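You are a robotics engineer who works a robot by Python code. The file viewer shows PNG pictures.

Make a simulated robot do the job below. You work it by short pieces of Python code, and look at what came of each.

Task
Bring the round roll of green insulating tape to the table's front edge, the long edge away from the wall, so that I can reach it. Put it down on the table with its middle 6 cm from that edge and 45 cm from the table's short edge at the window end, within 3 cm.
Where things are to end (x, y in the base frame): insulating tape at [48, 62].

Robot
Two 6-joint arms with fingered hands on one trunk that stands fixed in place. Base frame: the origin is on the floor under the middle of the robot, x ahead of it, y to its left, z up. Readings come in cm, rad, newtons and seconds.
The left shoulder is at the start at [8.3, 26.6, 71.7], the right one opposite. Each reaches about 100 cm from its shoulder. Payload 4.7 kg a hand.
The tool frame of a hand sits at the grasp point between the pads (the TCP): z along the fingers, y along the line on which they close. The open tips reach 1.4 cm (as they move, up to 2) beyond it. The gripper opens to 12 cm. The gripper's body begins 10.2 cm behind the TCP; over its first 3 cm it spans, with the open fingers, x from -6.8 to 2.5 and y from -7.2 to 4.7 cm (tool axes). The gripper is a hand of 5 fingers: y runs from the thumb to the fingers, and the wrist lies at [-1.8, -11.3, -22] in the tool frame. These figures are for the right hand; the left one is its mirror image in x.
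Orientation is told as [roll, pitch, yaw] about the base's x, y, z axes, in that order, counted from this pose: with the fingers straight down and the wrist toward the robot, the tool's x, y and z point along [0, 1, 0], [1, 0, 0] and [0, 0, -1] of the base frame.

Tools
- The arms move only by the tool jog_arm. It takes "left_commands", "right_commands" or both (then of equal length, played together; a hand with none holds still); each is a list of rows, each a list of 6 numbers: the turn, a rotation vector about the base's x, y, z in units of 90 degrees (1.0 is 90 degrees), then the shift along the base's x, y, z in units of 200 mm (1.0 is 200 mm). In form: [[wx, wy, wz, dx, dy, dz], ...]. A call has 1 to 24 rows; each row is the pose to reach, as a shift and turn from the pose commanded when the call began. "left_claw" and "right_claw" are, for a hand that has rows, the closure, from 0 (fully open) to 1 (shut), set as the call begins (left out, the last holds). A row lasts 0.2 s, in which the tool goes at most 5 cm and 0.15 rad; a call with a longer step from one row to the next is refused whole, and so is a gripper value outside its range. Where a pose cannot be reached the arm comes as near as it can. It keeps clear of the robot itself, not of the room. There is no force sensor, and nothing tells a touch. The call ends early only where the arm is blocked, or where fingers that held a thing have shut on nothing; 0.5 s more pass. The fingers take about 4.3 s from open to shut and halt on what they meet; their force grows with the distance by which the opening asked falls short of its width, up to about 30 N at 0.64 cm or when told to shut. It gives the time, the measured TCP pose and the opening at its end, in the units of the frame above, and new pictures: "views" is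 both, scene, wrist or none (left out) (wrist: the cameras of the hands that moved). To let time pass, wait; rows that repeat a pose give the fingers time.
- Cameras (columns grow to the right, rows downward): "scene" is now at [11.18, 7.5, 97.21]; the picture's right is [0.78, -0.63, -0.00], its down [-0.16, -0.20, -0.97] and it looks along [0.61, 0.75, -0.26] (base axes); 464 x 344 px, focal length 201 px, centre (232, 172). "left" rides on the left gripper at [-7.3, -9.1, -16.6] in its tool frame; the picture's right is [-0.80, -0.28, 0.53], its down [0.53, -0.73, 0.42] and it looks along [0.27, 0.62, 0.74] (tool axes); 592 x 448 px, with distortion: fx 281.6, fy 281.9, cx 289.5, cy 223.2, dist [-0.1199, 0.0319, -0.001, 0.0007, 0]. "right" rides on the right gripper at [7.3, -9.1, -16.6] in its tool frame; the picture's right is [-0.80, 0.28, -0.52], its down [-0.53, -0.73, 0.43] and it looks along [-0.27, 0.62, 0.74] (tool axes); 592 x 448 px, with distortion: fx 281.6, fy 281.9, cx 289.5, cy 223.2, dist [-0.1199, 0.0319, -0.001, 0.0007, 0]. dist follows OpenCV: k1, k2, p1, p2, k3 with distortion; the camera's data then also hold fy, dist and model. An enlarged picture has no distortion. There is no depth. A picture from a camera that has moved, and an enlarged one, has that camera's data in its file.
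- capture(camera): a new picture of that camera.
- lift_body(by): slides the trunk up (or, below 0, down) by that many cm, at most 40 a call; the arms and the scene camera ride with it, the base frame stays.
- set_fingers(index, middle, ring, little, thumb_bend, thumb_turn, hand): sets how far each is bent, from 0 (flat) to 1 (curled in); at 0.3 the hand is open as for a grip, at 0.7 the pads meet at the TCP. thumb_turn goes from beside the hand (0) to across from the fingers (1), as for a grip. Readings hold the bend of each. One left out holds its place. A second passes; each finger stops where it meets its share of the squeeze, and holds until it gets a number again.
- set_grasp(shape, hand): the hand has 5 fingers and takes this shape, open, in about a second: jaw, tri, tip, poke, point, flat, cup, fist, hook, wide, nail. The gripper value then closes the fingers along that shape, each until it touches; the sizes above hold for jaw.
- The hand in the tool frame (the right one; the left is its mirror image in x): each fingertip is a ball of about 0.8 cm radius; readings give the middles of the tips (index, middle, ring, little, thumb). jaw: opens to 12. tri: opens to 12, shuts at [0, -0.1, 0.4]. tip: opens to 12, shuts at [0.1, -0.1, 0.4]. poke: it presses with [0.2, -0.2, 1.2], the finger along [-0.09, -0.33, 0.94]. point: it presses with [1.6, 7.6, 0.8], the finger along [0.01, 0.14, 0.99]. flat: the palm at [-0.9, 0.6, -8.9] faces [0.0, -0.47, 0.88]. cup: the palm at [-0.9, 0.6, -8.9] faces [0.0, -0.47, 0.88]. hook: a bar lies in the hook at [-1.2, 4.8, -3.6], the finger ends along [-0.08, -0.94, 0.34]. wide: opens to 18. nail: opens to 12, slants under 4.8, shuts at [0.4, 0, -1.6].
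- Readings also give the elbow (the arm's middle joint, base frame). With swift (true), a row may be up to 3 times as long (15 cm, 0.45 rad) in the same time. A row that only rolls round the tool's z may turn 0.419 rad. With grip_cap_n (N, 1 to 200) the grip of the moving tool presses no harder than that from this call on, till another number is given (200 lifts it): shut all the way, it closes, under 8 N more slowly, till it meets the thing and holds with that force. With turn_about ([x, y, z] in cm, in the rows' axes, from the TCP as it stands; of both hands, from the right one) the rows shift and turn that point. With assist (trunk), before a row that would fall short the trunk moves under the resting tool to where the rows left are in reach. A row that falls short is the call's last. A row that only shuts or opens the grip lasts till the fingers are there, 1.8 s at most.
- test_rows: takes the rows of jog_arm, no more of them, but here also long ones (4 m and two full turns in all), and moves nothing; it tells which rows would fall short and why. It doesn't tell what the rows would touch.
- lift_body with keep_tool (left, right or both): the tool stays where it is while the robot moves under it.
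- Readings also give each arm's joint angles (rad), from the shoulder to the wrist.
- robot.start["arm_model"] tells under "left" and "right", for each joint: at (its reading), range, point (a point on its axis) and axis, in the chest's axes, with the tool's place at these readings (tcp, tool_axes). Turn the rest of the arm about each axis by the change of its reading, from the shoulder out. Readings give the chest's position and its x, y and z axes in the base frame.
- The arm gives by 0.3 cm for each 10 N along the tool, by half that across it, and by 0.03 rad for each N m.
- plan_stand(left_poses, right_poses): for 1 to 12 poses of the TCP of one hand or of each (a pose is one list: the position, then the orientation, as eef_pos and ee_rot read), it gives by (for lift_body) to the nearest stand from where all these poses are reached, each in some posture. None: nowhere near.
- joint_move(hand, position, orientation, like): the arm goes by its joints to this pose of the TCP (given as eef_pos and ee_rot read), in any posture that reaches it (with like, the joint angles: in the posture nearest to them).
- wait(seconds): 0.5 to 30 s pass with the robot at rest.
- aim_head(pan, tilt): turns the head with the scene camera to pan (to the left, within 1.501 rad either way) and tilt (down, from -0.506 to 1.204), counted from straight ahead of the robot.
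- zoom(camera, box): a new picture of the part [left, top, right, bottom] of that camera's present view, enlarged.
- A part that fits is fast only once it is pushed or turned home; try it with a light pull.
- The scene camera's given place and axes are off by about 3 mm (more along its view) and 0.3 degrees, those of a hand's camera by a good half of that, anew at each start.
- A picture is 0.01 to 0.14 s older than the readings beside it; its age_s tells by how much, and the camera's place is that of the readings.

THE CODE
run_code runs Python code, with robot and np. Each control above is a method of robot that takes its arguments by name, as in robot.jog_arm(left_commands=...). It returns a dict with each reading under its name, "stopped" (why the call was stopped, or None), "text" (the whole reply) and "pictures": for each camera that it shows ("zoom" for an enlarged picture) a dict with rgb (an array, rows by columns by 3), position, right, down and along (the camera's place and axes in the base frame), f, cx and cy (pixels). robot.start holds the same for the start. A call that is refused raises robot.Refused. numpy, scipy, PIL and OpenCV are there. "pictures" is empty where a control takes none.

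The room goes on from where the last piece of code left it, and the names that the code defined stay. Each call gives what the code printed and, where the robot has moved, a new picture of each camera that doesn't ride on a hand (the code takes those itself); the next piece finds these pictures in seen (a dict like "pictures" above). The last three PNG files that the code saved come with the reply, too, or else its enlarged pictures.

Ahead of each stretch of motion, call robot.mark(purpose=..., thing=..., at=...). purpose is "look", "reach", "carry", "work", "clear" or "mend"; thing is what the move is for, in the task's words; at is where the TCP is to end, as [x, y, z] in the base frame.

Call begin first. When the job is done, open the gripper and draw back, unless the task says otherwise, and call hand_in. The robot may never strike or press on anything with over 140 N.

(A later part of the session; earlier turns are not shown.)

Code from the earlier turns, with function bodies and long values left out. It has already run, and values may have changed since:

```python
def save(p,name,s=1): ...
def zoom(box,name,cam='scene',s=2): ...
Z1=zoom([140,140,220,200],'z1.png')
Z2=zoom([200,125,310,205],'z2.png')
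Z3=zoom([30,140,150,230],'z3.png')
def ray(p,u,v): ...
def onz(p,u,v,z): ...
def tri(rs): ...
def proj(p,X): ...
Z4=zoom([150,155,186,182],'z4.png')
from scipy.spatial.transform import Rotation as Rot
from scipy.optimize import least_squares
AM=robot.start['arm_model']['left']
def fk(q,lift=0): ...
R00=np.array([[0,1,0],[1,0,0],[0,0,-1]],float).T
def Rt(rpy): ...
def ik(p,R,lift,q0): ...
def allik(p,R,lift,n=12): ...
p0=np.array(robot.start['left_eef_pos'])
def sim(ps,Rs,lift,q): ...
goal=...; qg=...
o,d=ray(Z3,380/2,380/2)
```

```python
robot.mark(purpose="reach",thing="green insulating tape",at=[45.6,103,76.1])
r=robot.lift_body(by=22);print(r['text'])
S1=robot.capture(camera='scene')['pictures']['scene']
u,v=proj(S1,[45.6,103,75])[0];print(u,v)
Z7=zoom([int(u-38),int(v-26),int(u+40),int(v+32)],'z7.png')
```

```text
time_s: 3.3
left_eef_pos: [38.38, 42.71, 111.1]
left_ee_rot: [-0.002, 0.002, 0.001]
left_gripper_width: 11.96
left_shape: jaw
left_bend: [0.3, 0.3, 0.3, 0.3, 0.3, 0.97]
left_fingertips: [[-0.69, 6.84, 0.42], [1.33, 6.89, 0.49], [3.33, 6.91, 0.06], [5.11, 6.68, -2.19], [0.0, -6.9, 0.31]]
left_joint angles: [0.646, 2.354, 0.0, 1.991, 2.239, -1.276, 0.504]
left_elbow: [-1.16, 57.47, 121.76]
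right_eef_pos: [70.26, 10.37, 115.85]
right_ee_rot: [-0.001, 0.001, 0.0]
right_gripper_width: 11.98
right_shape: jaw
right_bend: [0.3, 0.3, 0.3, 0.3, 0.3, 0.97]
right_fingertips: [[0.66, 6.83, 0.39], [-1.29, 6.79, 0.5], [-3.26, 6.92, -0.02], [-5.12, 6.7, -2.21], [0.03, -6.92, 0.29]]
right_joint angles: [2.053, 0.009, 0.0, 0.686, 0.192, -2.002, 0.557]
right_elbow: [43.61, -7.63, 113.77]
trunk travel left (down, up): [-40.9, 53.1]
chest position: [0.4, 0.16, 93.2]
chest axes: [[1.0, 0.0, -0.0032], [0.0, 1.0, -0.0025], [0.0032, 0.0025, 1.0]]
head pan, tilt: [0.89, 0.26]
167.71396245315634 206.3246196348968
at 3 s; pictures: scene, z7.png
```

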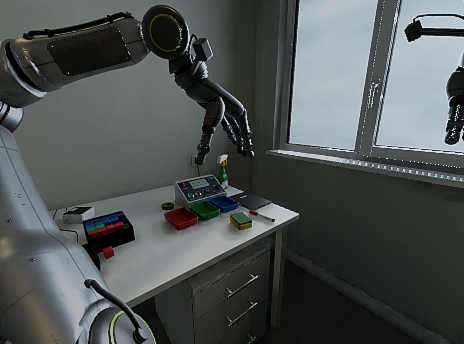

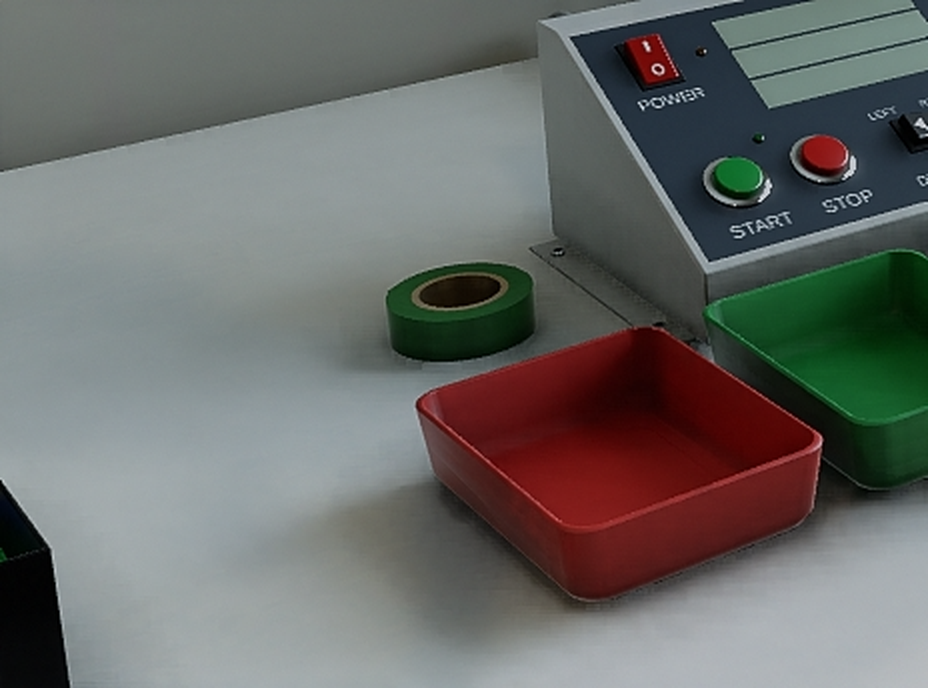

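```python
print(tri([ray(Z4,361/2,209/2),ray(Z7,460/2,291.5/2)]))
for z in (75.7,75.9): print(onz(Z7,460/2,291.5/2,z))
print('flange',onz(Z7,529/2,247/2,74),onz(Z7,635/2,327/2,74),tri([ray(Z4,531/2,198/2),ray(Z7,529/2,247/2)]))
print('boxtop',tri([ray(Z1,364/2,27/2),ray(Z7,537/2,21/2)]))
Z8=zoom([220,185,310,252],'z8.png')
Z9=zoom([40,190,200,310],'z9.png')
```

```text
(array([ 45.93, 103.77,  75.62]), [np.float64(0.003993547410304554), np.float64(0.003993547410300394)])
[ 45.86 103.59  75.7 ]
[ 45.71 103.15  75.9 ]
flange [ 51.74 110.2   74.  ] [51.74 98.84 74.  ] (array([ 51.96, 110.6 ,  73.82]), [np.float64(0.056609691573545576), np.float64(0.05660969157354315)])
boxtop (array([ 53.63, 111.58,  84.56]), [np.float64(0.04930599797553596), np.float64(0.04930599797554072)])
at 3 s; pictures: z8.png, z9.png
```

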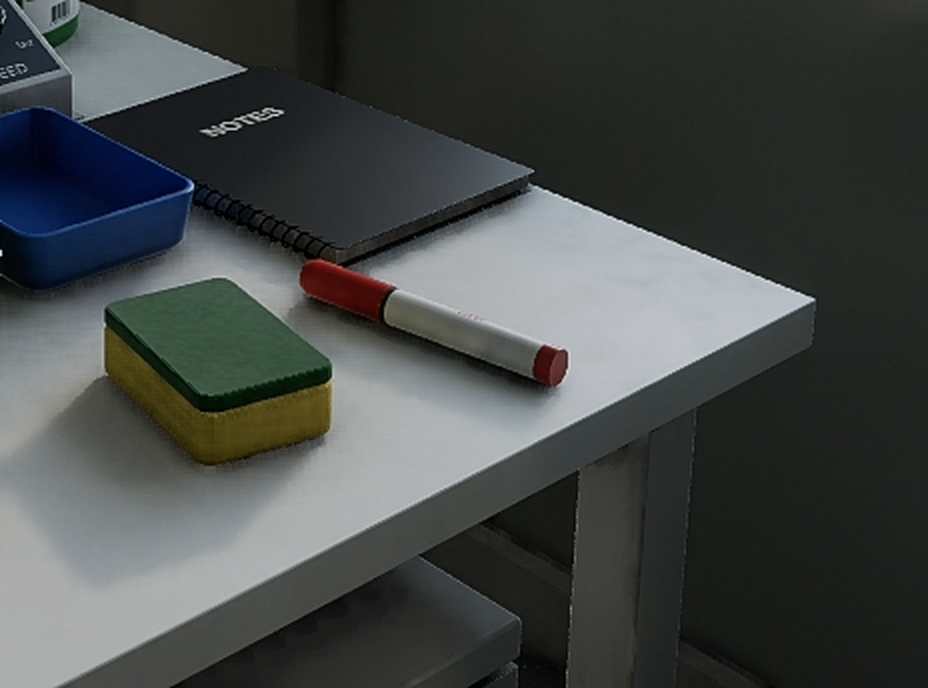

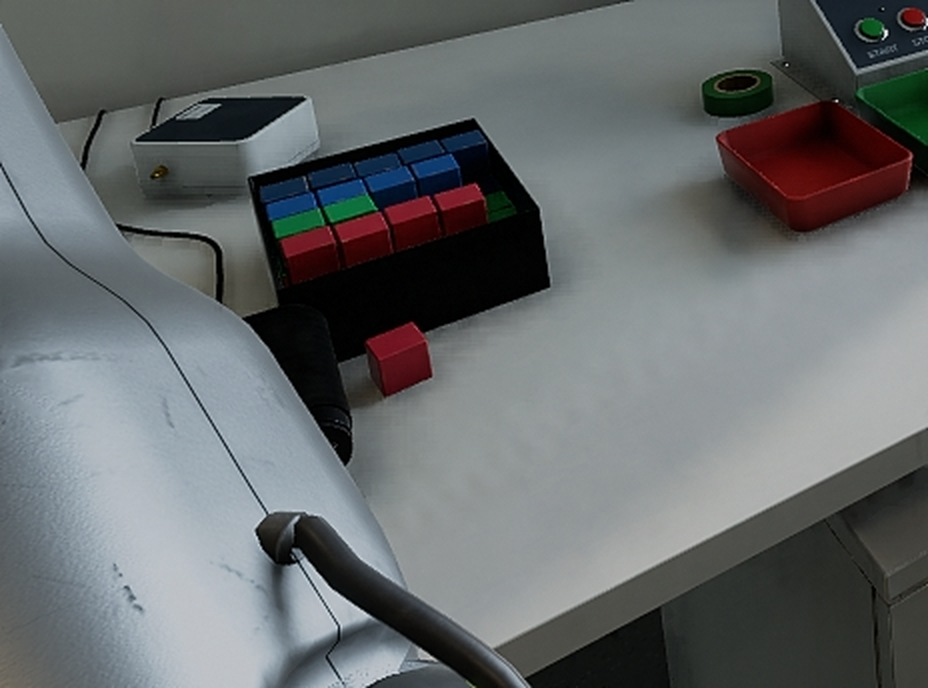

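```python
print(tri([ray(Z2,871/2,389/2),ray(Z8,816/2,298/2)]))
def show(r):
    for k in ('stopped','time_s','left_eef_pos','left_ee_rot','left_gripper_width','left_bend','left_fingertips','left_joint angles','left_elbow','chest position'): print(k,r[k])
pre=[45.5,102.3,83.5]
qg,e=ik(np.array(pre),Rt([0,-0.03,1.4]),22,qg);print(qg,e)
robot.mark(purpose="reach",thing="green insulating tape",at=[45.8,103.4,76.1])
r=robot.set_grasp(shape='tri',hand='left');show(r)
r=robot.joint_move(hand='left',position=pre,orientation=[0,-0.03,1.4],like=list(qg));show(r);print(r['text'][:300])
L1=robot.capture(camera='left')['pictures']['left'];save(L1,'l.png',2)
Z10=zoom([110,140,230,230],'z10.png')
```

```text
(array([93.04, 56.5 , 73.78]), [np.float64(0.029733828482910982), np.float64(0.029733828482915364)])
[ 0.67  1.48  0.    0.68  0.65 -1.38  0.6 ] 4.167012417452202e-14
stopped None
time_s 4.2
left_eef_pos [38.37, 42.72, 111.13]
left_ee_rot [-0.002, 0.002, 0.001]
left_gripper_width 11.84
left_bend [0.31, 0.3, 0.93, 0.93, 0.31, 0.97]
left_fingertips [[-0.91, 6.82, 0.4], [0.96, 6.82, 0.46], [2.91, -0.82, -6.03], [4.25, -1.18, -6.67], [-0.03, -6.88, 0.23]]
left_joint angles [0.646, 2.356, 0.0, 1.991, 2.241, -1.276, 0.504]
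left_elbow [-1.16, 57.47, 121.76]
chest position [0.39, 0.16, 93.21]
stopped None
time_s 8.3
left_eef_pos [45.62, 102.51, 83.4]
left_ee_rot [0.002, -0.027, 1.399]
left_gripper_width 11.84
left_bend [0.31, 0.3, 0.95, 0.96, 0.31, 0.97]
left_fingertips [[-0.91, 6.82, 0.4], [0.96, 6.82, 0.46], [2.94, -0.83, -6.54], [4.3, -0.89, -7.22], [-0.03, -6.88, 0.23]]
left_joint angles [0.651, 1.487, 0.0, 0.7, 0.667, -1.391, 0.616]
left_elbow [20.52, 67.38, 95.05]
chest position [0.38, 0.38, 93.17]
time_s: 8.3
left_eef_pos: [45.62, 102.51, 83.4]
left_ee_rot: [0.002, -0.027, 1.399]
left_gripper_width: 11.84
left_shape: tri
left_bend: [0.31, 0.3, 0.95, 0.96, 0.31, 0.97]
left_fingertips: [[-0.91, 6.82, 0.4], [0.96, 6.82, 0.46], [2.94, -0.83, -6.54], [4.3, -0.89, -7.22], [-0.03, -6.88, 0.23]]
left
at 8 s; pictures: scene, l.png, z10.png
```

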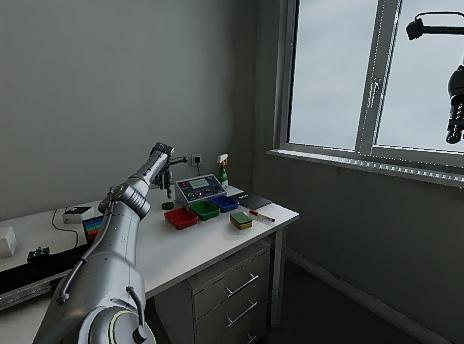

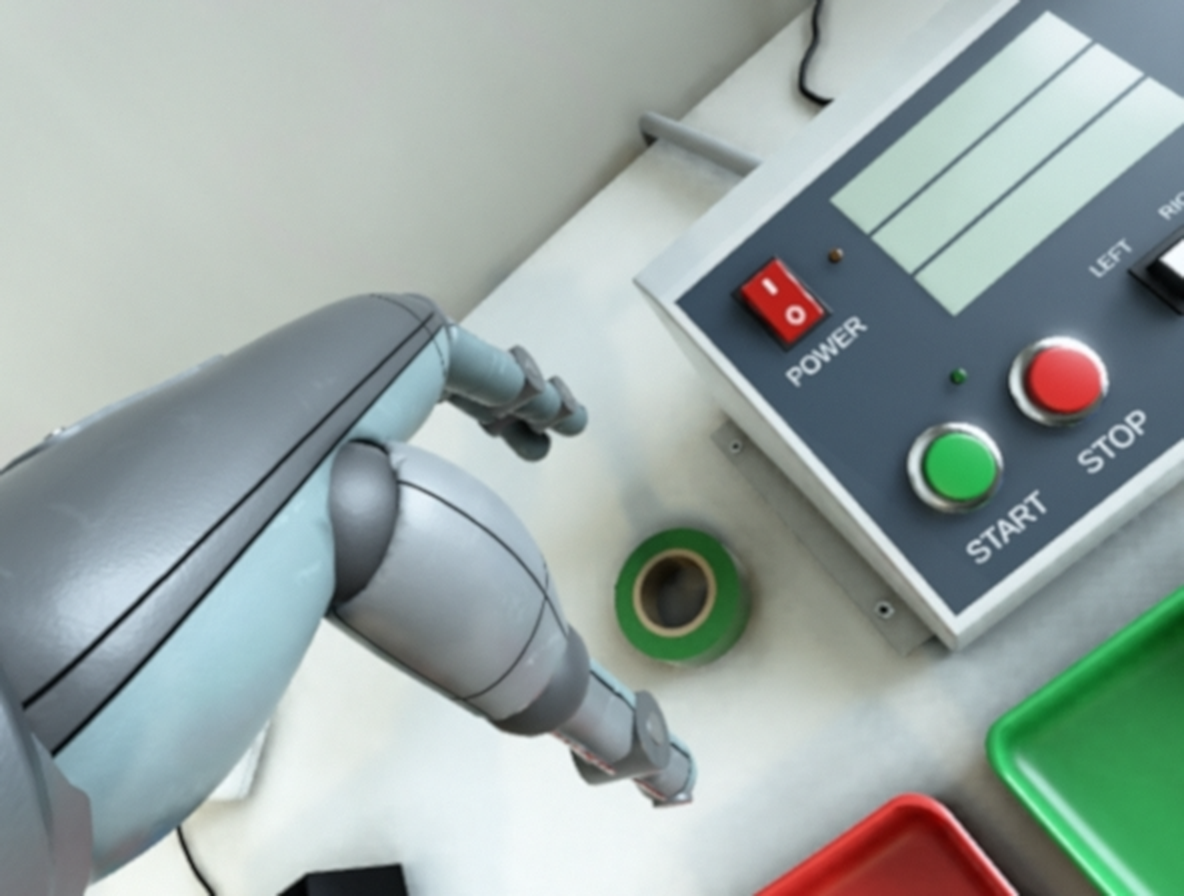

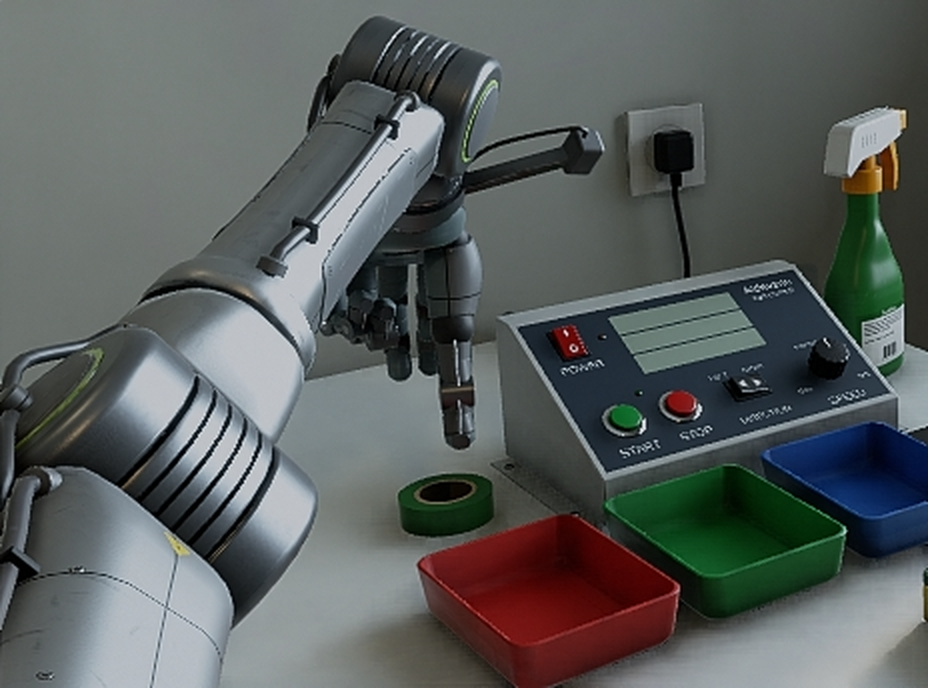

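```python
Z11=zoom([285,250,405,345],'z11.png','left')
print(tri([ray(L1,674/2,592/2),ray(Z7,460/2,291.5/2)]))
print(tri([ray(L1,674/2,592/2),ray(Z10,446/2,491/2)]))
print(tri([ray(L1,674/2,592/2),ray(Z4,361/2,209/2)]))
print('flange',tri([ray(L1,710/2,436/2),ray(Z7,529/2,247/2)]),tri([ray(L1,710/2,436/2),ray(Z10,490/2,462/2)]))
print('screw',tri([ray(L1,736/2,445/2),ray(Z7,558/2,252/2)]))
def tips(r):
    return np.array(r['left_fingertips'])@Rt(r['left_ee_rot']).T+r['left_eef_pos']
print(tips(r),proj(L1,tips(r))*2,proj(Z10,tips(r))*2)
```

```text
(array([ 45.9 , 103.35,  75.73]), [np.float64(0.12726096404615136), np.float64(0.12726096404616347)])
(array([ 45.92, 103.33,  75.78]), [np.float64(0.12453605339551456), np.float64(0.12453605339550262)])
(array([ 45.89, 103.37,  75.66]), [np.float64(0.1152795174170709), np.float64(0.11527951741708811)])
flange (array([ 51.89, 110.1 ,  73.95]), [np.float64(0.18174323191639105), np.float64(0.1817432319164048)]) (array([ 51.87, 110.05,  74.04]), [np.float64(0.19754801560923627), np.float64(0.19754801560924865)])
screw (array([ 52.59, 108.47,  74.07]), [np.float64(0.1481774265416784), np.float64(0.1481774265416547)])
[[ 47.68 109.08  83.18]
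 [ 45.84 109.4   83.13]
 [ 42.56 102.02  89.92]
 [ 41.21 102.17  90.6 ]
 [ 44.47  95.73  82.98]] [[562.88 416.5 ]
 [529.57 440.67]
 [385.82 571.35]
 [333.51 588.91]
 [660.03 763.91]] [[431.41 360.75]
 [403.78 365.92]
 [385.72 306.32]
 [362.37 299.48]
 [463.08 430.41]]
at 8 s; pictures: z11.png
```

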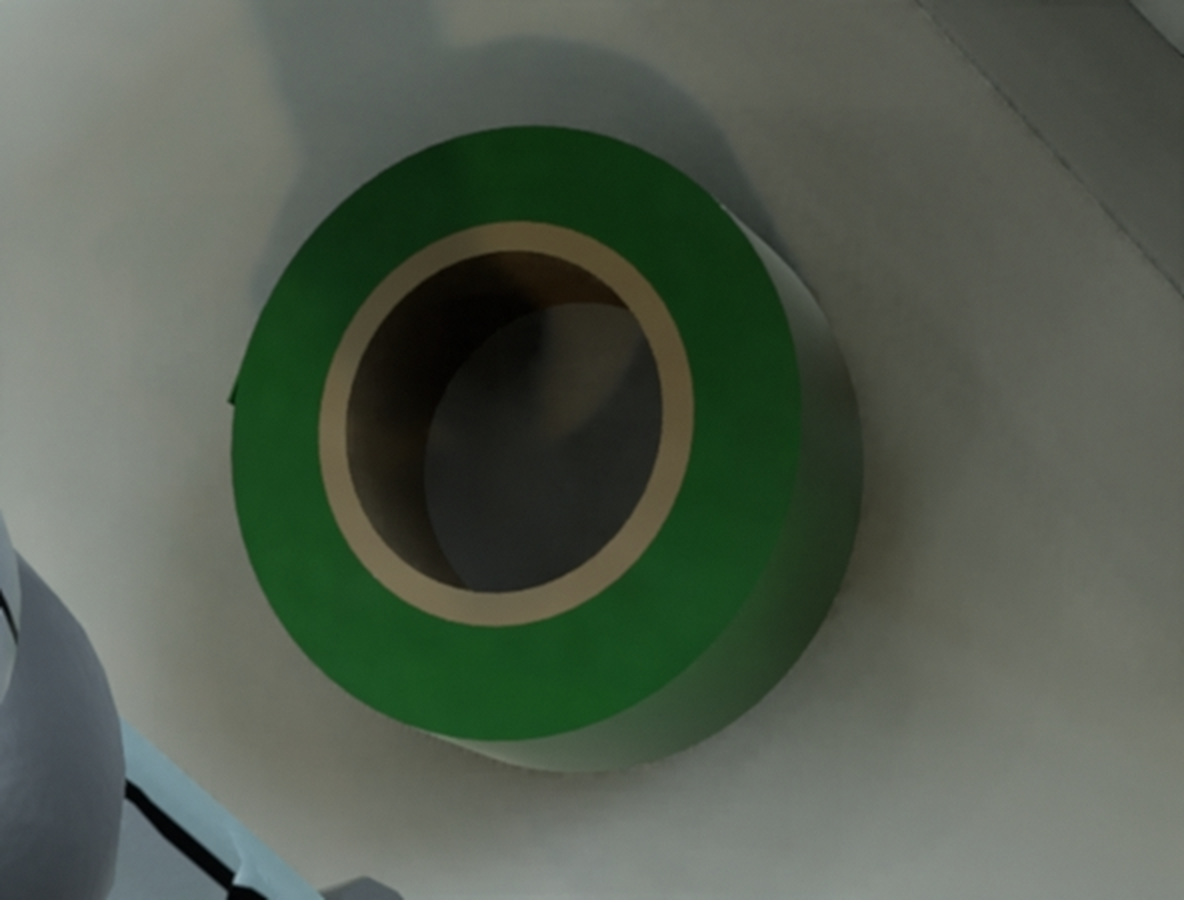

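```python
pts=np.array([onz(Z11,u/2,v/2,75.75) for u,v in [(232,450),(535,125),(801,410),(500,741),(720,204),(330,677),(330,212)]])
s=least_squares(lambda x:np.linalg.norm(pts[:,:2]-x[:2],axis=1)-x[2],[46,103,3]);print(s.x,s.fun)
def mkrows(r,poses):
    p=np.array(r['left_eef_pos']);R=Rot.from_euler('xyz',r['left_ee_rot'])
    return [[float(a) for a in np.r_[(Rot.from_euler('xyz',x[3:])*R.inv()).as_rotvec()/(np.pi/2),(np.array(x[:3])-p)/20]] for x in poses]
def line(r,goal,n):
    a=np.r_[r['left_eef_pos'],r['left_ee_rot']];g=np.array(goal,float)
    return [a+(g-a)*(3*k*k-2*k**3) for k in np.arange(1,n+1)/n]
G=[s.x[0]-0.03,s.x[1],76.05,0,0,1.4]
rows=mkrows(r,line(r,G,8))
t=robot.test_rows(left_commands=rows);print(t['text'])
if 'would fall short' not in t['text']:
    robot.mark(purpose="reach",thing="green insulating tape",at=[float(a) for a in G[:3]])
    r=robot.jog_arm(left_commands=rows,left_claw=0.3,views='wrist');show(r);print(tips(r))
    save(r['pictures']['left'],'l.png',2)
    Z12=zoom([135,180,205,232],'z12.png')
```

```text
[ 46.   103.32   3.11] [-0.   -0.    0.    0.01 -0.   -0.01  0.01]
every row is in reach
left fingertips at the last pose, as now bent (base frame): [[48.0, 109.6, 75.8], [46.0, 110.0, 75.7], [42.8, 102.8, 82.6], [41.4, 102.9, 83.4], [44.7, 96.3, 75.9]]
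stopped None
time_s 11.1
left_eef_pos [45.82, 103.11, 75.98]
left_ee_rot [-0.002, -0.003, 1.395]
left_gripper_width 8.63
left_bend [0.42, 0.42, 0.95, 0.96, 0.41, 0.99]
left_fingertips [[-0.97, 5.01, 0.54], [1.02, 5.03, 0.47], [2.87, -0.84, -6.62], [4.26, -0.94, -7.32], [-0.01, -5.26, 0.39]]
left_joint angles [0.571, 1.428, 0.0, 0.651, 0.702, -1.288, 0.632]
left_elbow [20.65, 67.41, 91.77]
chest position [0.38, 0.38, 93.17]
[[ 47.65 107.87  75.46]
 [ 45.7  108.24  75.52]
 [ 42.83 102.77  82.59]
 [ 41.44 102.91  83.29]
 [ 44.91  97.93  75.57]]
at 11 s; pictures: scene, l.png, z12.png
```

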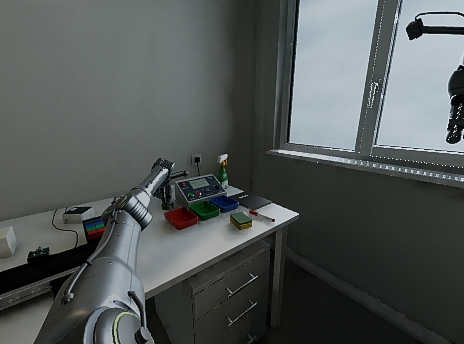

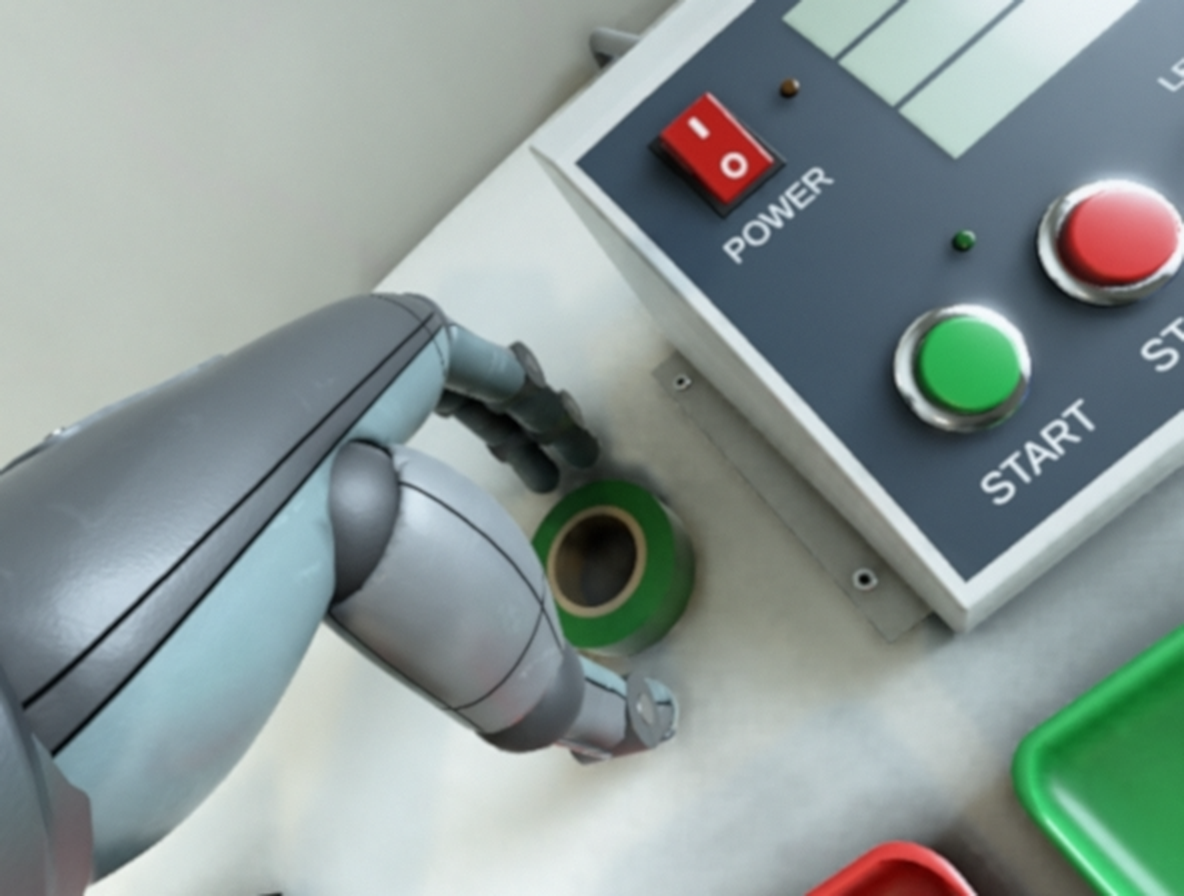

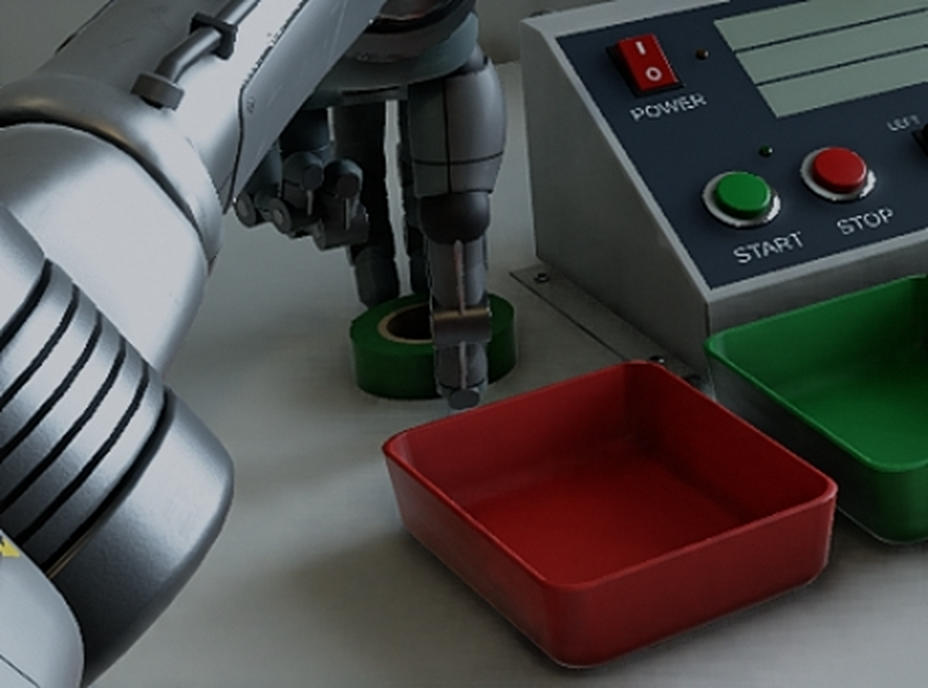

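```python
G=[45.95,103.35,75.4,0,0,1.4]
ps=line(r,G,2);rows=mkrows(r,ps+[ps[-1]]*4)
robot.mark(purpose="reach",thing="green insulating tape",at=G[:3])
r=robot.jog_arm(left_commands=rows,left_claw=1.0,grip_cap_n=12,views='wrist');show(r);print(tips(r))
Lg=r['pictures']['left'];save(Lg,'l.png',2);rg=r
Z12=zoom([135,180,205,232],'z12.png')
```

```text
stopped None
time_s 12.9
left_eef_pos [46.0, 103.42, 75.46]
left_ee_rot [-0.001, -0.004, 1.404]
left_gripper_width 5.44
left_bend [0.54, 0.54, 0.95, 0.96, 0.49, 1.0]
left_fingertips [[-1.0, 3.24, 0.44], [1.03, 3.22, 0.52], [2.87, -0.84, -6.62], [4.26, -0.94, -7.32], [0.02, -4.23, 0.38]]
left_joint angles [0.599, 1.414, 0.0, 0.616, 0.675, -1.278, 0.621]
left_elbow [21.62, 67.16, 91.78]
chest position [0.39, 0.38, 93.17]
[[ 47.52 106.45  75.03]
 [ 45.52 106.77  74.95]
 [ 43.02 103.04  82.07]
 [ 41.63 103.17  82.77]
 [ 45.28  99.25  75.06]]
at 13 s; pictures: scene, l.png, z12.png
```

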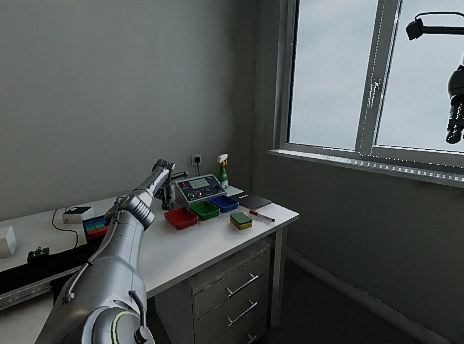

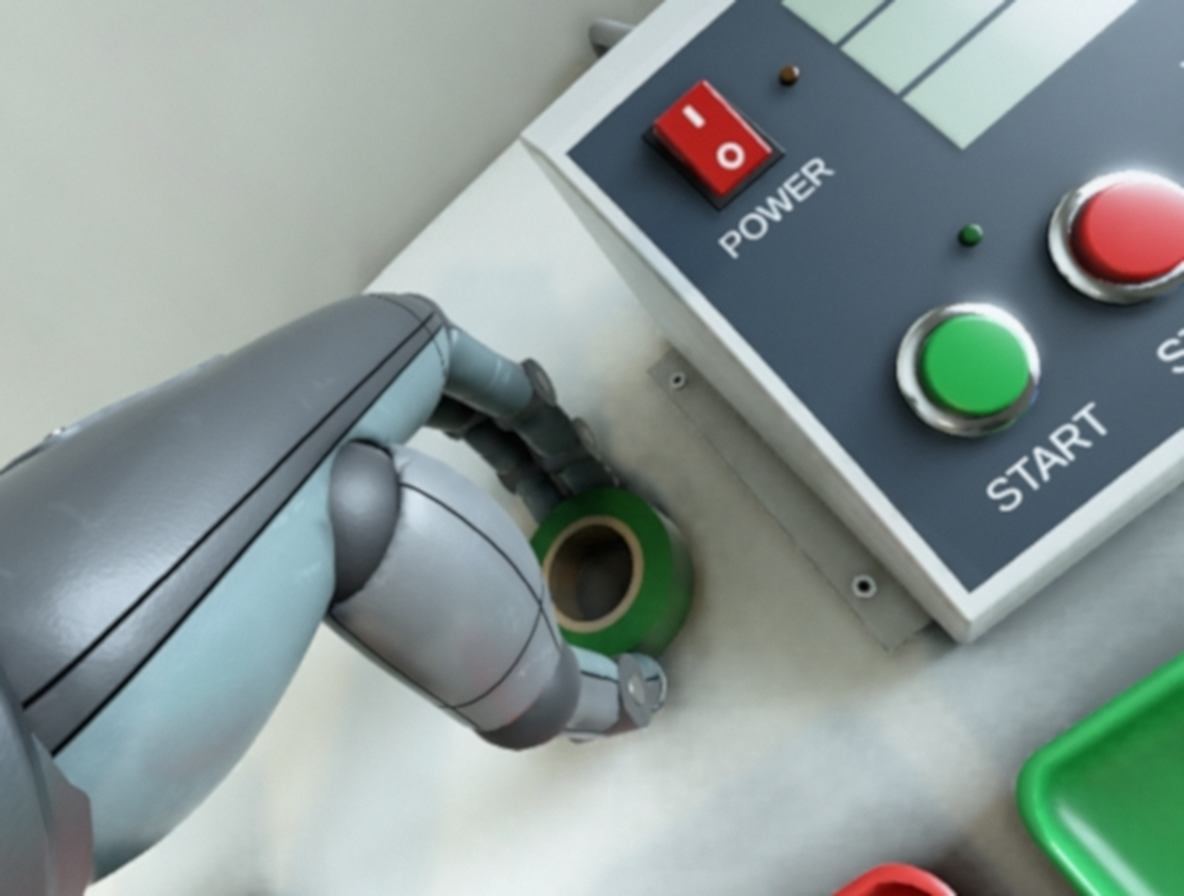

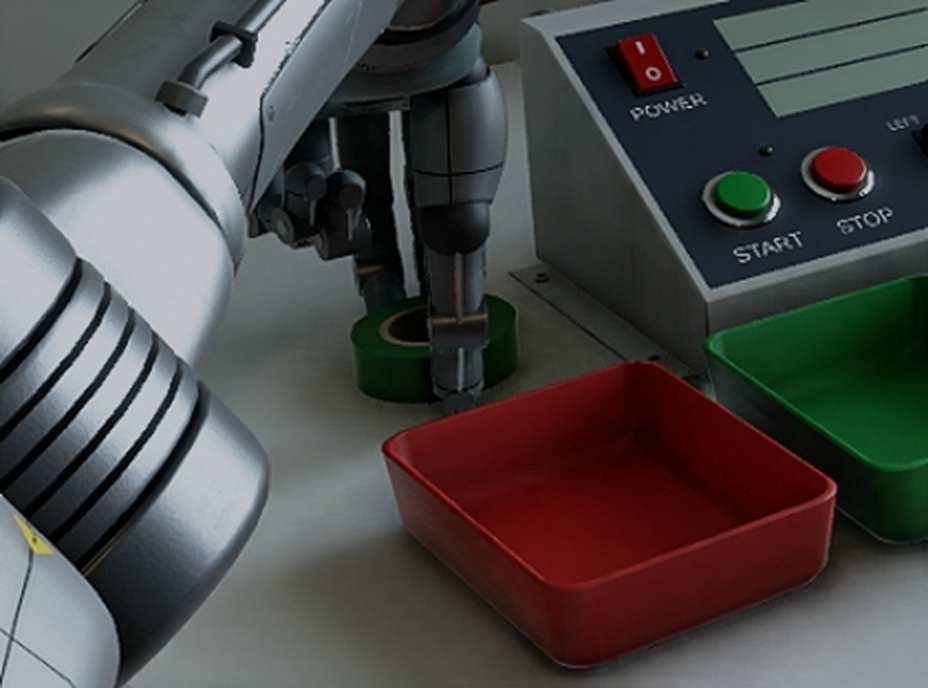

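```python
from scipy.interpolate import PchipInterpolator
c=onz(Lg,593/2,574/2,75.75);off=Rt(r['left_ee_rot']).T@(c-np.array(r['left_eef_pos']));print(c,off)
yawP=1.14
P=np.array([48,62,75.75])-Rt([0,0,yawP])@off;print(P)
W=np.array([[46.0,103.42,75.46,1.404],[46,103.1,78.3,1.404],[46,100.5,81.2,1.404],[46.2,94,82,1.404],[46.8,83,81.8,1.40],[47.1,77.4,81.6,1.38],[47.5,71,81.2,1.33],[48,65,79.8,1.23],[P[0],P[1]+0.15,76.8,yawP+0.01]])
d=np.r_[0,np.cumsum(np.linalg.norm(np.diff(W[:,:3],axis=0),axis=1))]
f=PchipInterpolator(d,W);k=np.arange(1,23)/22
X=f((3*k*k-2*k**3)*d[-1])
poses=[[x[0],x[1],x[2],0,-0.002,x[3]] for x in X]
sim([np.array(p[:3]) for p in poses],[Rt(p[3:]) for p in poses],21.9,r['left_joint angles'])
rows=mkrows(r,poses);print(robot.test_rows(left_commands=rows)['text'])
```

```text
[ 46.05 102.83  75.75] [-0.14 -0.57 -0.29]
[48.11 62.58 75.46]
[ 46.   103.42  75.76] 0.0 [ 0.65  1.4   0.    0.55  0.64 -1.25  0.58] [22.86 66.8  91.96]
[ 46.   103.36  76.61] 0.0 [ 0.67  1.4   0.    0.55  0.63 -1.27  0.58] [22.93 66.79 92.39]
[ 46.   103.19  77.85] 0.0 [ 0.68  1.41  0.    0.56  0.63 -1.29  0.57] [22.89 66.82 92.95]
[ 46.   102.62  79.37] 0.0 [ 0.67  1.43  0.    0.61  0.64 -1.33  0.59] [22.31 67.03 93.4 ]
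[ 46.   101.04  80.95] 0.0 [ 0.6   1.47  0.    0.73  0.7  -1.4   0.66] [20.45 67.61 93.61]
[46.02 99.01 81.54] 0.0 [ 0.49  1.5   0.    0.87  0.78 -1.44  0.76] [18.22 68.19 93.82]
[46.11 96.31 81.9 ] 0.0 [ 0.38  1.55  0.    1.02  0.87 -1.47  0.89] [15.86 68.66 94.62]
[46.22 93.39 82.  ] 0.0 [ 0.27  1.6   0.    1.16  0.95 -1.49  1.01] [13.85 68.92 95.94]
[46.37 90.41 81.97] 0.0 [ 0.18  1.66  0.    1.29  1.02 -1.49  1.14] [12.35 68.96 97.58]
[46.55 87.32 81.91] 0.0 [ 0.11  1.71  0.    1.4   1.07 -1.49  1.25] [11.32 68.83 99.4 ]
[46.73 84.17 81.83] 0.0 [ 0.06  1.75  0.    1.51  1.12 -1.49  1.36] [ 10.73  68.58 101.15]
[46.9  81.03 81.74] 0.0 [ 0.02  1.79  0.    1.61  1.15 -1.5   1.45] [ 10.47  68.31 102.52]
[47.07 77.94 81.62] 0.0 [ 0.02  1.8   0.    1.7   1.16 -1.53  1.53] [ 10.44  68.16 103.16]
[47.24 74.95 81.48] 0.0 [ 0.06  1.78  0.    1.78  1.14 -1.59  1.58] [ 10.69  68.33 102.37]
[47.42 72.12 81.3 ] 0.0 [ 0.12  1.74  0.    1.86  1.12 -1.67  1.61] [ 11.22  68.62 100.76]
[47.62 69.48 81.01] 0.0 [ 0.17  1.68  0.    1.93  1.09 -1.75  1.62] [12.04 68.86 98.73]
[47.84 67.03 80.53] 0.0 [ 0.22  1.63  0.    1.99  1.06 -1.82  1.62] [13.   68.97 96.64]
[47.99 65.2  79.9 ] 0.0 [ 0.25  1.59  0.    2.04  1.04 -1.86  1.62] [13.69 68.98 95.06]
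[48.05 64.03 78.98] 0.0 [ 0.25  1.56  0.    2.07  1.02 -1.87  1.62] [13.98 68.97 93.9 ]
[48.09 63.28 77.87] 0.0 [ 0.24  1.54  0.    2.09  1.   -1.86  1.61] [14.05 68.96 92.85]
[48.11 62.86 77.08] 0.0 [ 0.23  1.52  0.    2.11  0.98 -1.86  1.61] [14.02 68.95 92.17]
[48.11 62.73 76.8 ] 0.0 [ 0.22  1.52  0.    2.11  0.98 -1.85  1.6 ] [14.   68.95 91.94]
every row is in reach
left fingertips at the last pose, as now bent (base frame): [[50.3, 65.2, 76.4], [48.5, 66.0, 76.4], [45.1, 63.1, 83.5], [43.8, 63.5, 84.2], [46.4, 58.8, 76.5]]
at 13 s; pictures: scene
```

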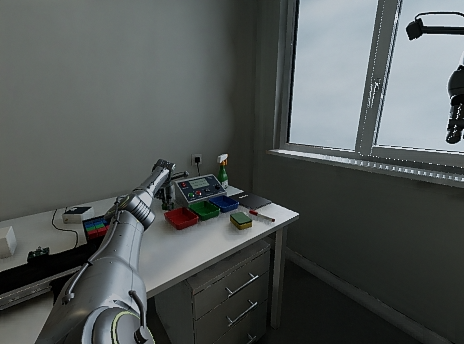

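```python
yawP=1.06
P=np.array([48,62,75.75])-Rt([0,0,yawP])@off;print(P)
W[-3,3]=1.32;W[-2,3]=1.19;W[-1]=[P[0],P[1]+0.15,76.8,yawP+0.02]
d=np.r_[0,np.cumsum(np.linalg.norm(np.diff(W[:,:3],axis=0),axis=1))]
X=PchipInterpolator(d,W)((3*k*k-2*k**3)*d[-1])
poses=[[x[0],x[1],x[2],0,-0.002,x[3]] for x in X]
sim([np.array(p[:3]) for p in poses[12:]],[Rt(p[3:]) for p in poses[12:]],21.9,[0.02,1.79,0,1.61,1.15,-1.5,1.45])
rows=mkrows(r,poses);t=robot.test_rows(left_commands=rows)['text'];print(t)
if 'every row is in reach' in t:
    robot.mark(purpose="carry",thing="green insulating tape",at=[float(a) for a in P])
    r=robot.jog_arm(left_commands=rows,views='wrist');show(r);print(tips(r))
    Lc=r['pictures']['left'];save(Lc,'l.png',2)
    Z13=zoom([150,180,290,285],'z13.png')
```

```text
[48.15 62.57 75.46]
[47.07 77.93 81.62] 0.0 [ 0.02  1.8   0.    1.7   1.16 -1.53  1.53] [ 10.44  68.16 103.15]
[47.24 74.94 81.48] 0.0 [ 0.06  1.79  0.    1.78  1.15 -1.59  1.58] [ 10.66  68.3  102.51]
[47.42 72.11 81.3 ] 0.0 [ 0.11  1.75  0.    1.86  1.12 -1.66  1.61] [ 11.09  68.55 101.15]
[47.62 69.47 81.01] 0.0 [ 0.16  1.7   0.    1.93  1.1  -1.72  1.62] [11.75 68.79 99.41]
[47.83 67.03 80.52] 0.0 [ 0.2   1.66  0.    1.99  1.08 -1.77  1.62] [12.45 68.94 97.71]
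[47.99 65.2  79.9 ] 0.0 [ 0.21  1.63  0.    2.04  1.06 -1.79  1.61] [12.91 69.   96.46]
[48.07 64.02 78.98] 0.0 [ 0.21  1.61  0.    2.07  1.05 -1.78  1.6 ] [13.02 69.04 95.59]
[48.12 63.27 77.87] 0.0 [ 0.19  1.59  0.    2.1   1.03 -1.77  1.59] [12.94 69.08 94.8 ]
[48.15 62.85 77.08] 0.0 [ 0.18  1.58  0.    2.11  1.01 -1.75  1.58] [12.83 69.11 94.29]
[48.15 62.72 76.8 ] 0.0 [ 0.17  1.58  0.    2.12  1.01 -1.74  1.58] [12.78 69.12 94.12]
every row is in reach
left fingertips at the last pose, as now bent (base frame): [[50.5, 65.0, 76.4], [48.7, 65.9, 76.4], [45.2, 63.3, 83.5], [43.9, 63.8, 84.2], [46.2, 58.9, 76.5]]
stopped stopped in row 19 (left hand): the held thing left the tool; the commanded pose is now the measured one
time_s 17.1
left_eef_pos [47.87, 64.17, 79.15]
left_ee_rot [0.003, 0.004, 1.163]
left_gripper_width 2.64
left_bend [0.62, 0.63, 0.95, 0.96, 0.6, 1.0]
left_fingertips [[-1.07, 2.01, 0.5], [1.13, 1.9, 0.47], [2.87, -0.84, -6.62], [4.26, -0.94, -7.32], [0.02, -2.43, 0.31]]
left_joint angles [0.213, 1.621, 0.0, 2.082, 1.066, -1.794, 1.616]
left_elbow [12.81, 69.05, 96.18]
chest position [0.48, 0.35, 93.25]
[[49.65 65.59 78.64]
 [47.58 66.36 78.68]
 [44.93 64.55 85.78]
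 [43.62 65.01 86.49]
 [46.89 61.95 78.85]]
at 18 s; pictures: scene, l.png, z13.png
```

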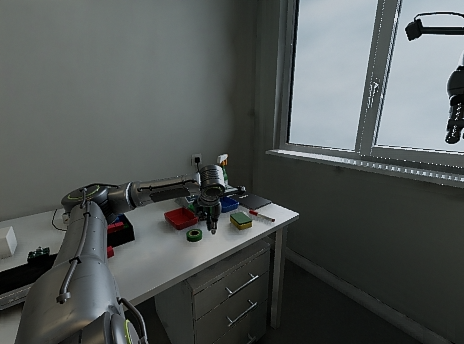

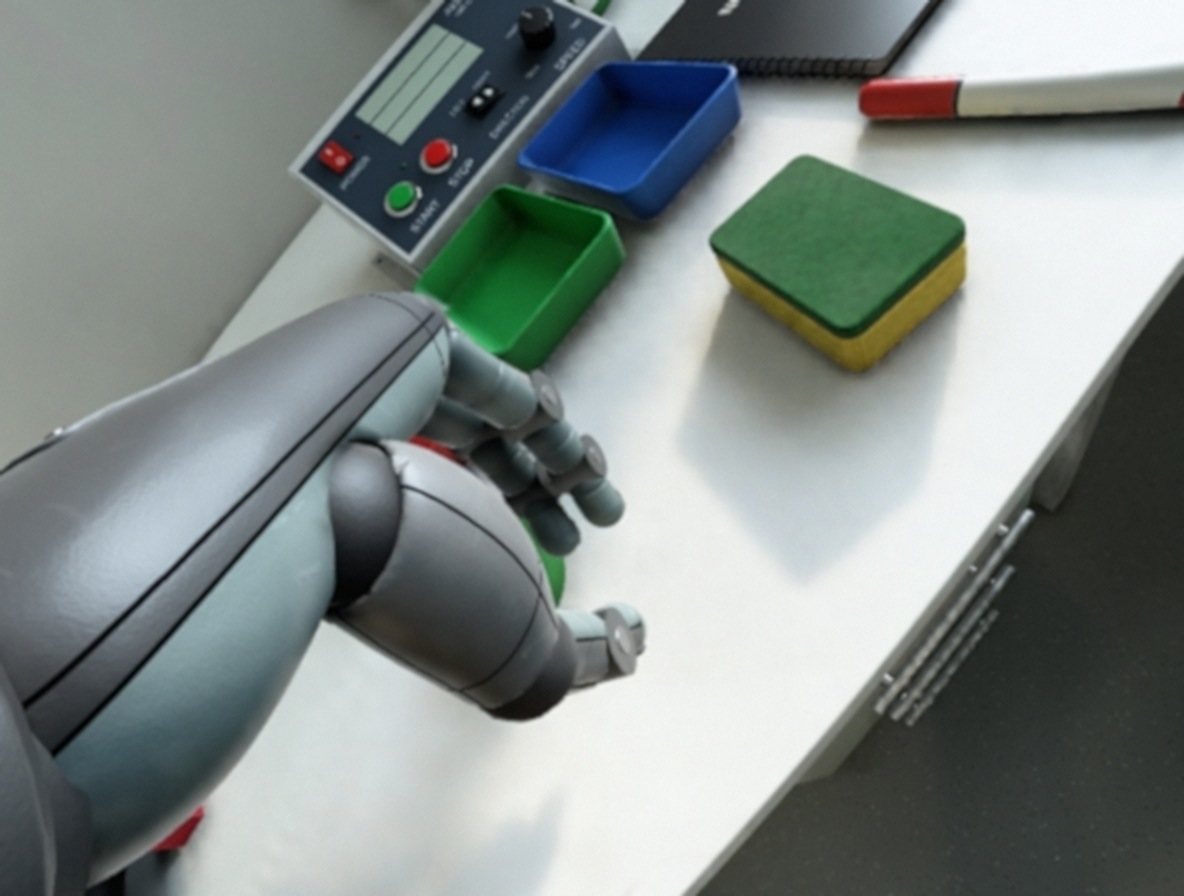

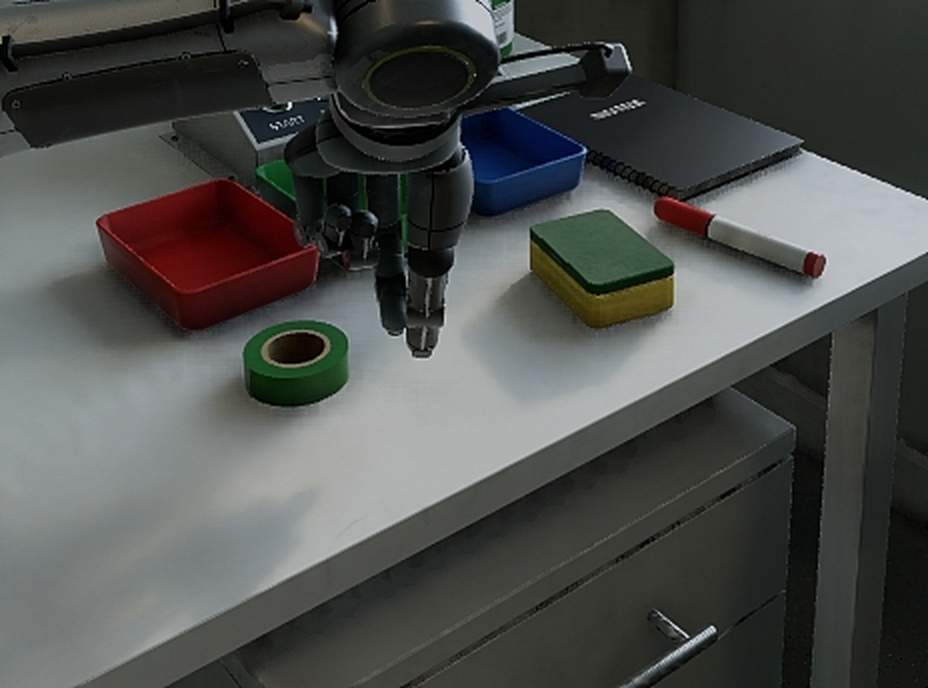

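```python
rr=robot.capture(camera='left');print(rr['text'][:600]);L2=rr['pictures']['left']
Z14=zoom([129,180,207,238],'z14.png')
Z15=zoom([172,213,230,256],'z15.png')
Z16=zoom([240,200,360,370],'z16.png','left')
print(onz(Z13,296/2,348/2,75.75))
print('tray now',[onz(Z13,u/2,v/2,77.15) for u,v in [(96,221),(185,296),(228,180)]])
print('tray before',[onz(Z7,u/2,v/2,77.15) for u,v in [(416,404),(577,531),(650,326)]])
```

```text
taken
[43.51 70.81 75.75]
tray now [array([39.45, 91.61, 77.15]), array([39.97, 78.26, 77.15]), array([49.5 , 91.91, 77.15])]
tray before [array([39.4 , 91.44, 77.15]), array([40.16, 78.67, 77.15]), array([49.44, 92.18, 77.15])]
at 18 s; pictures: z14.png, z15.png, z16.png
```

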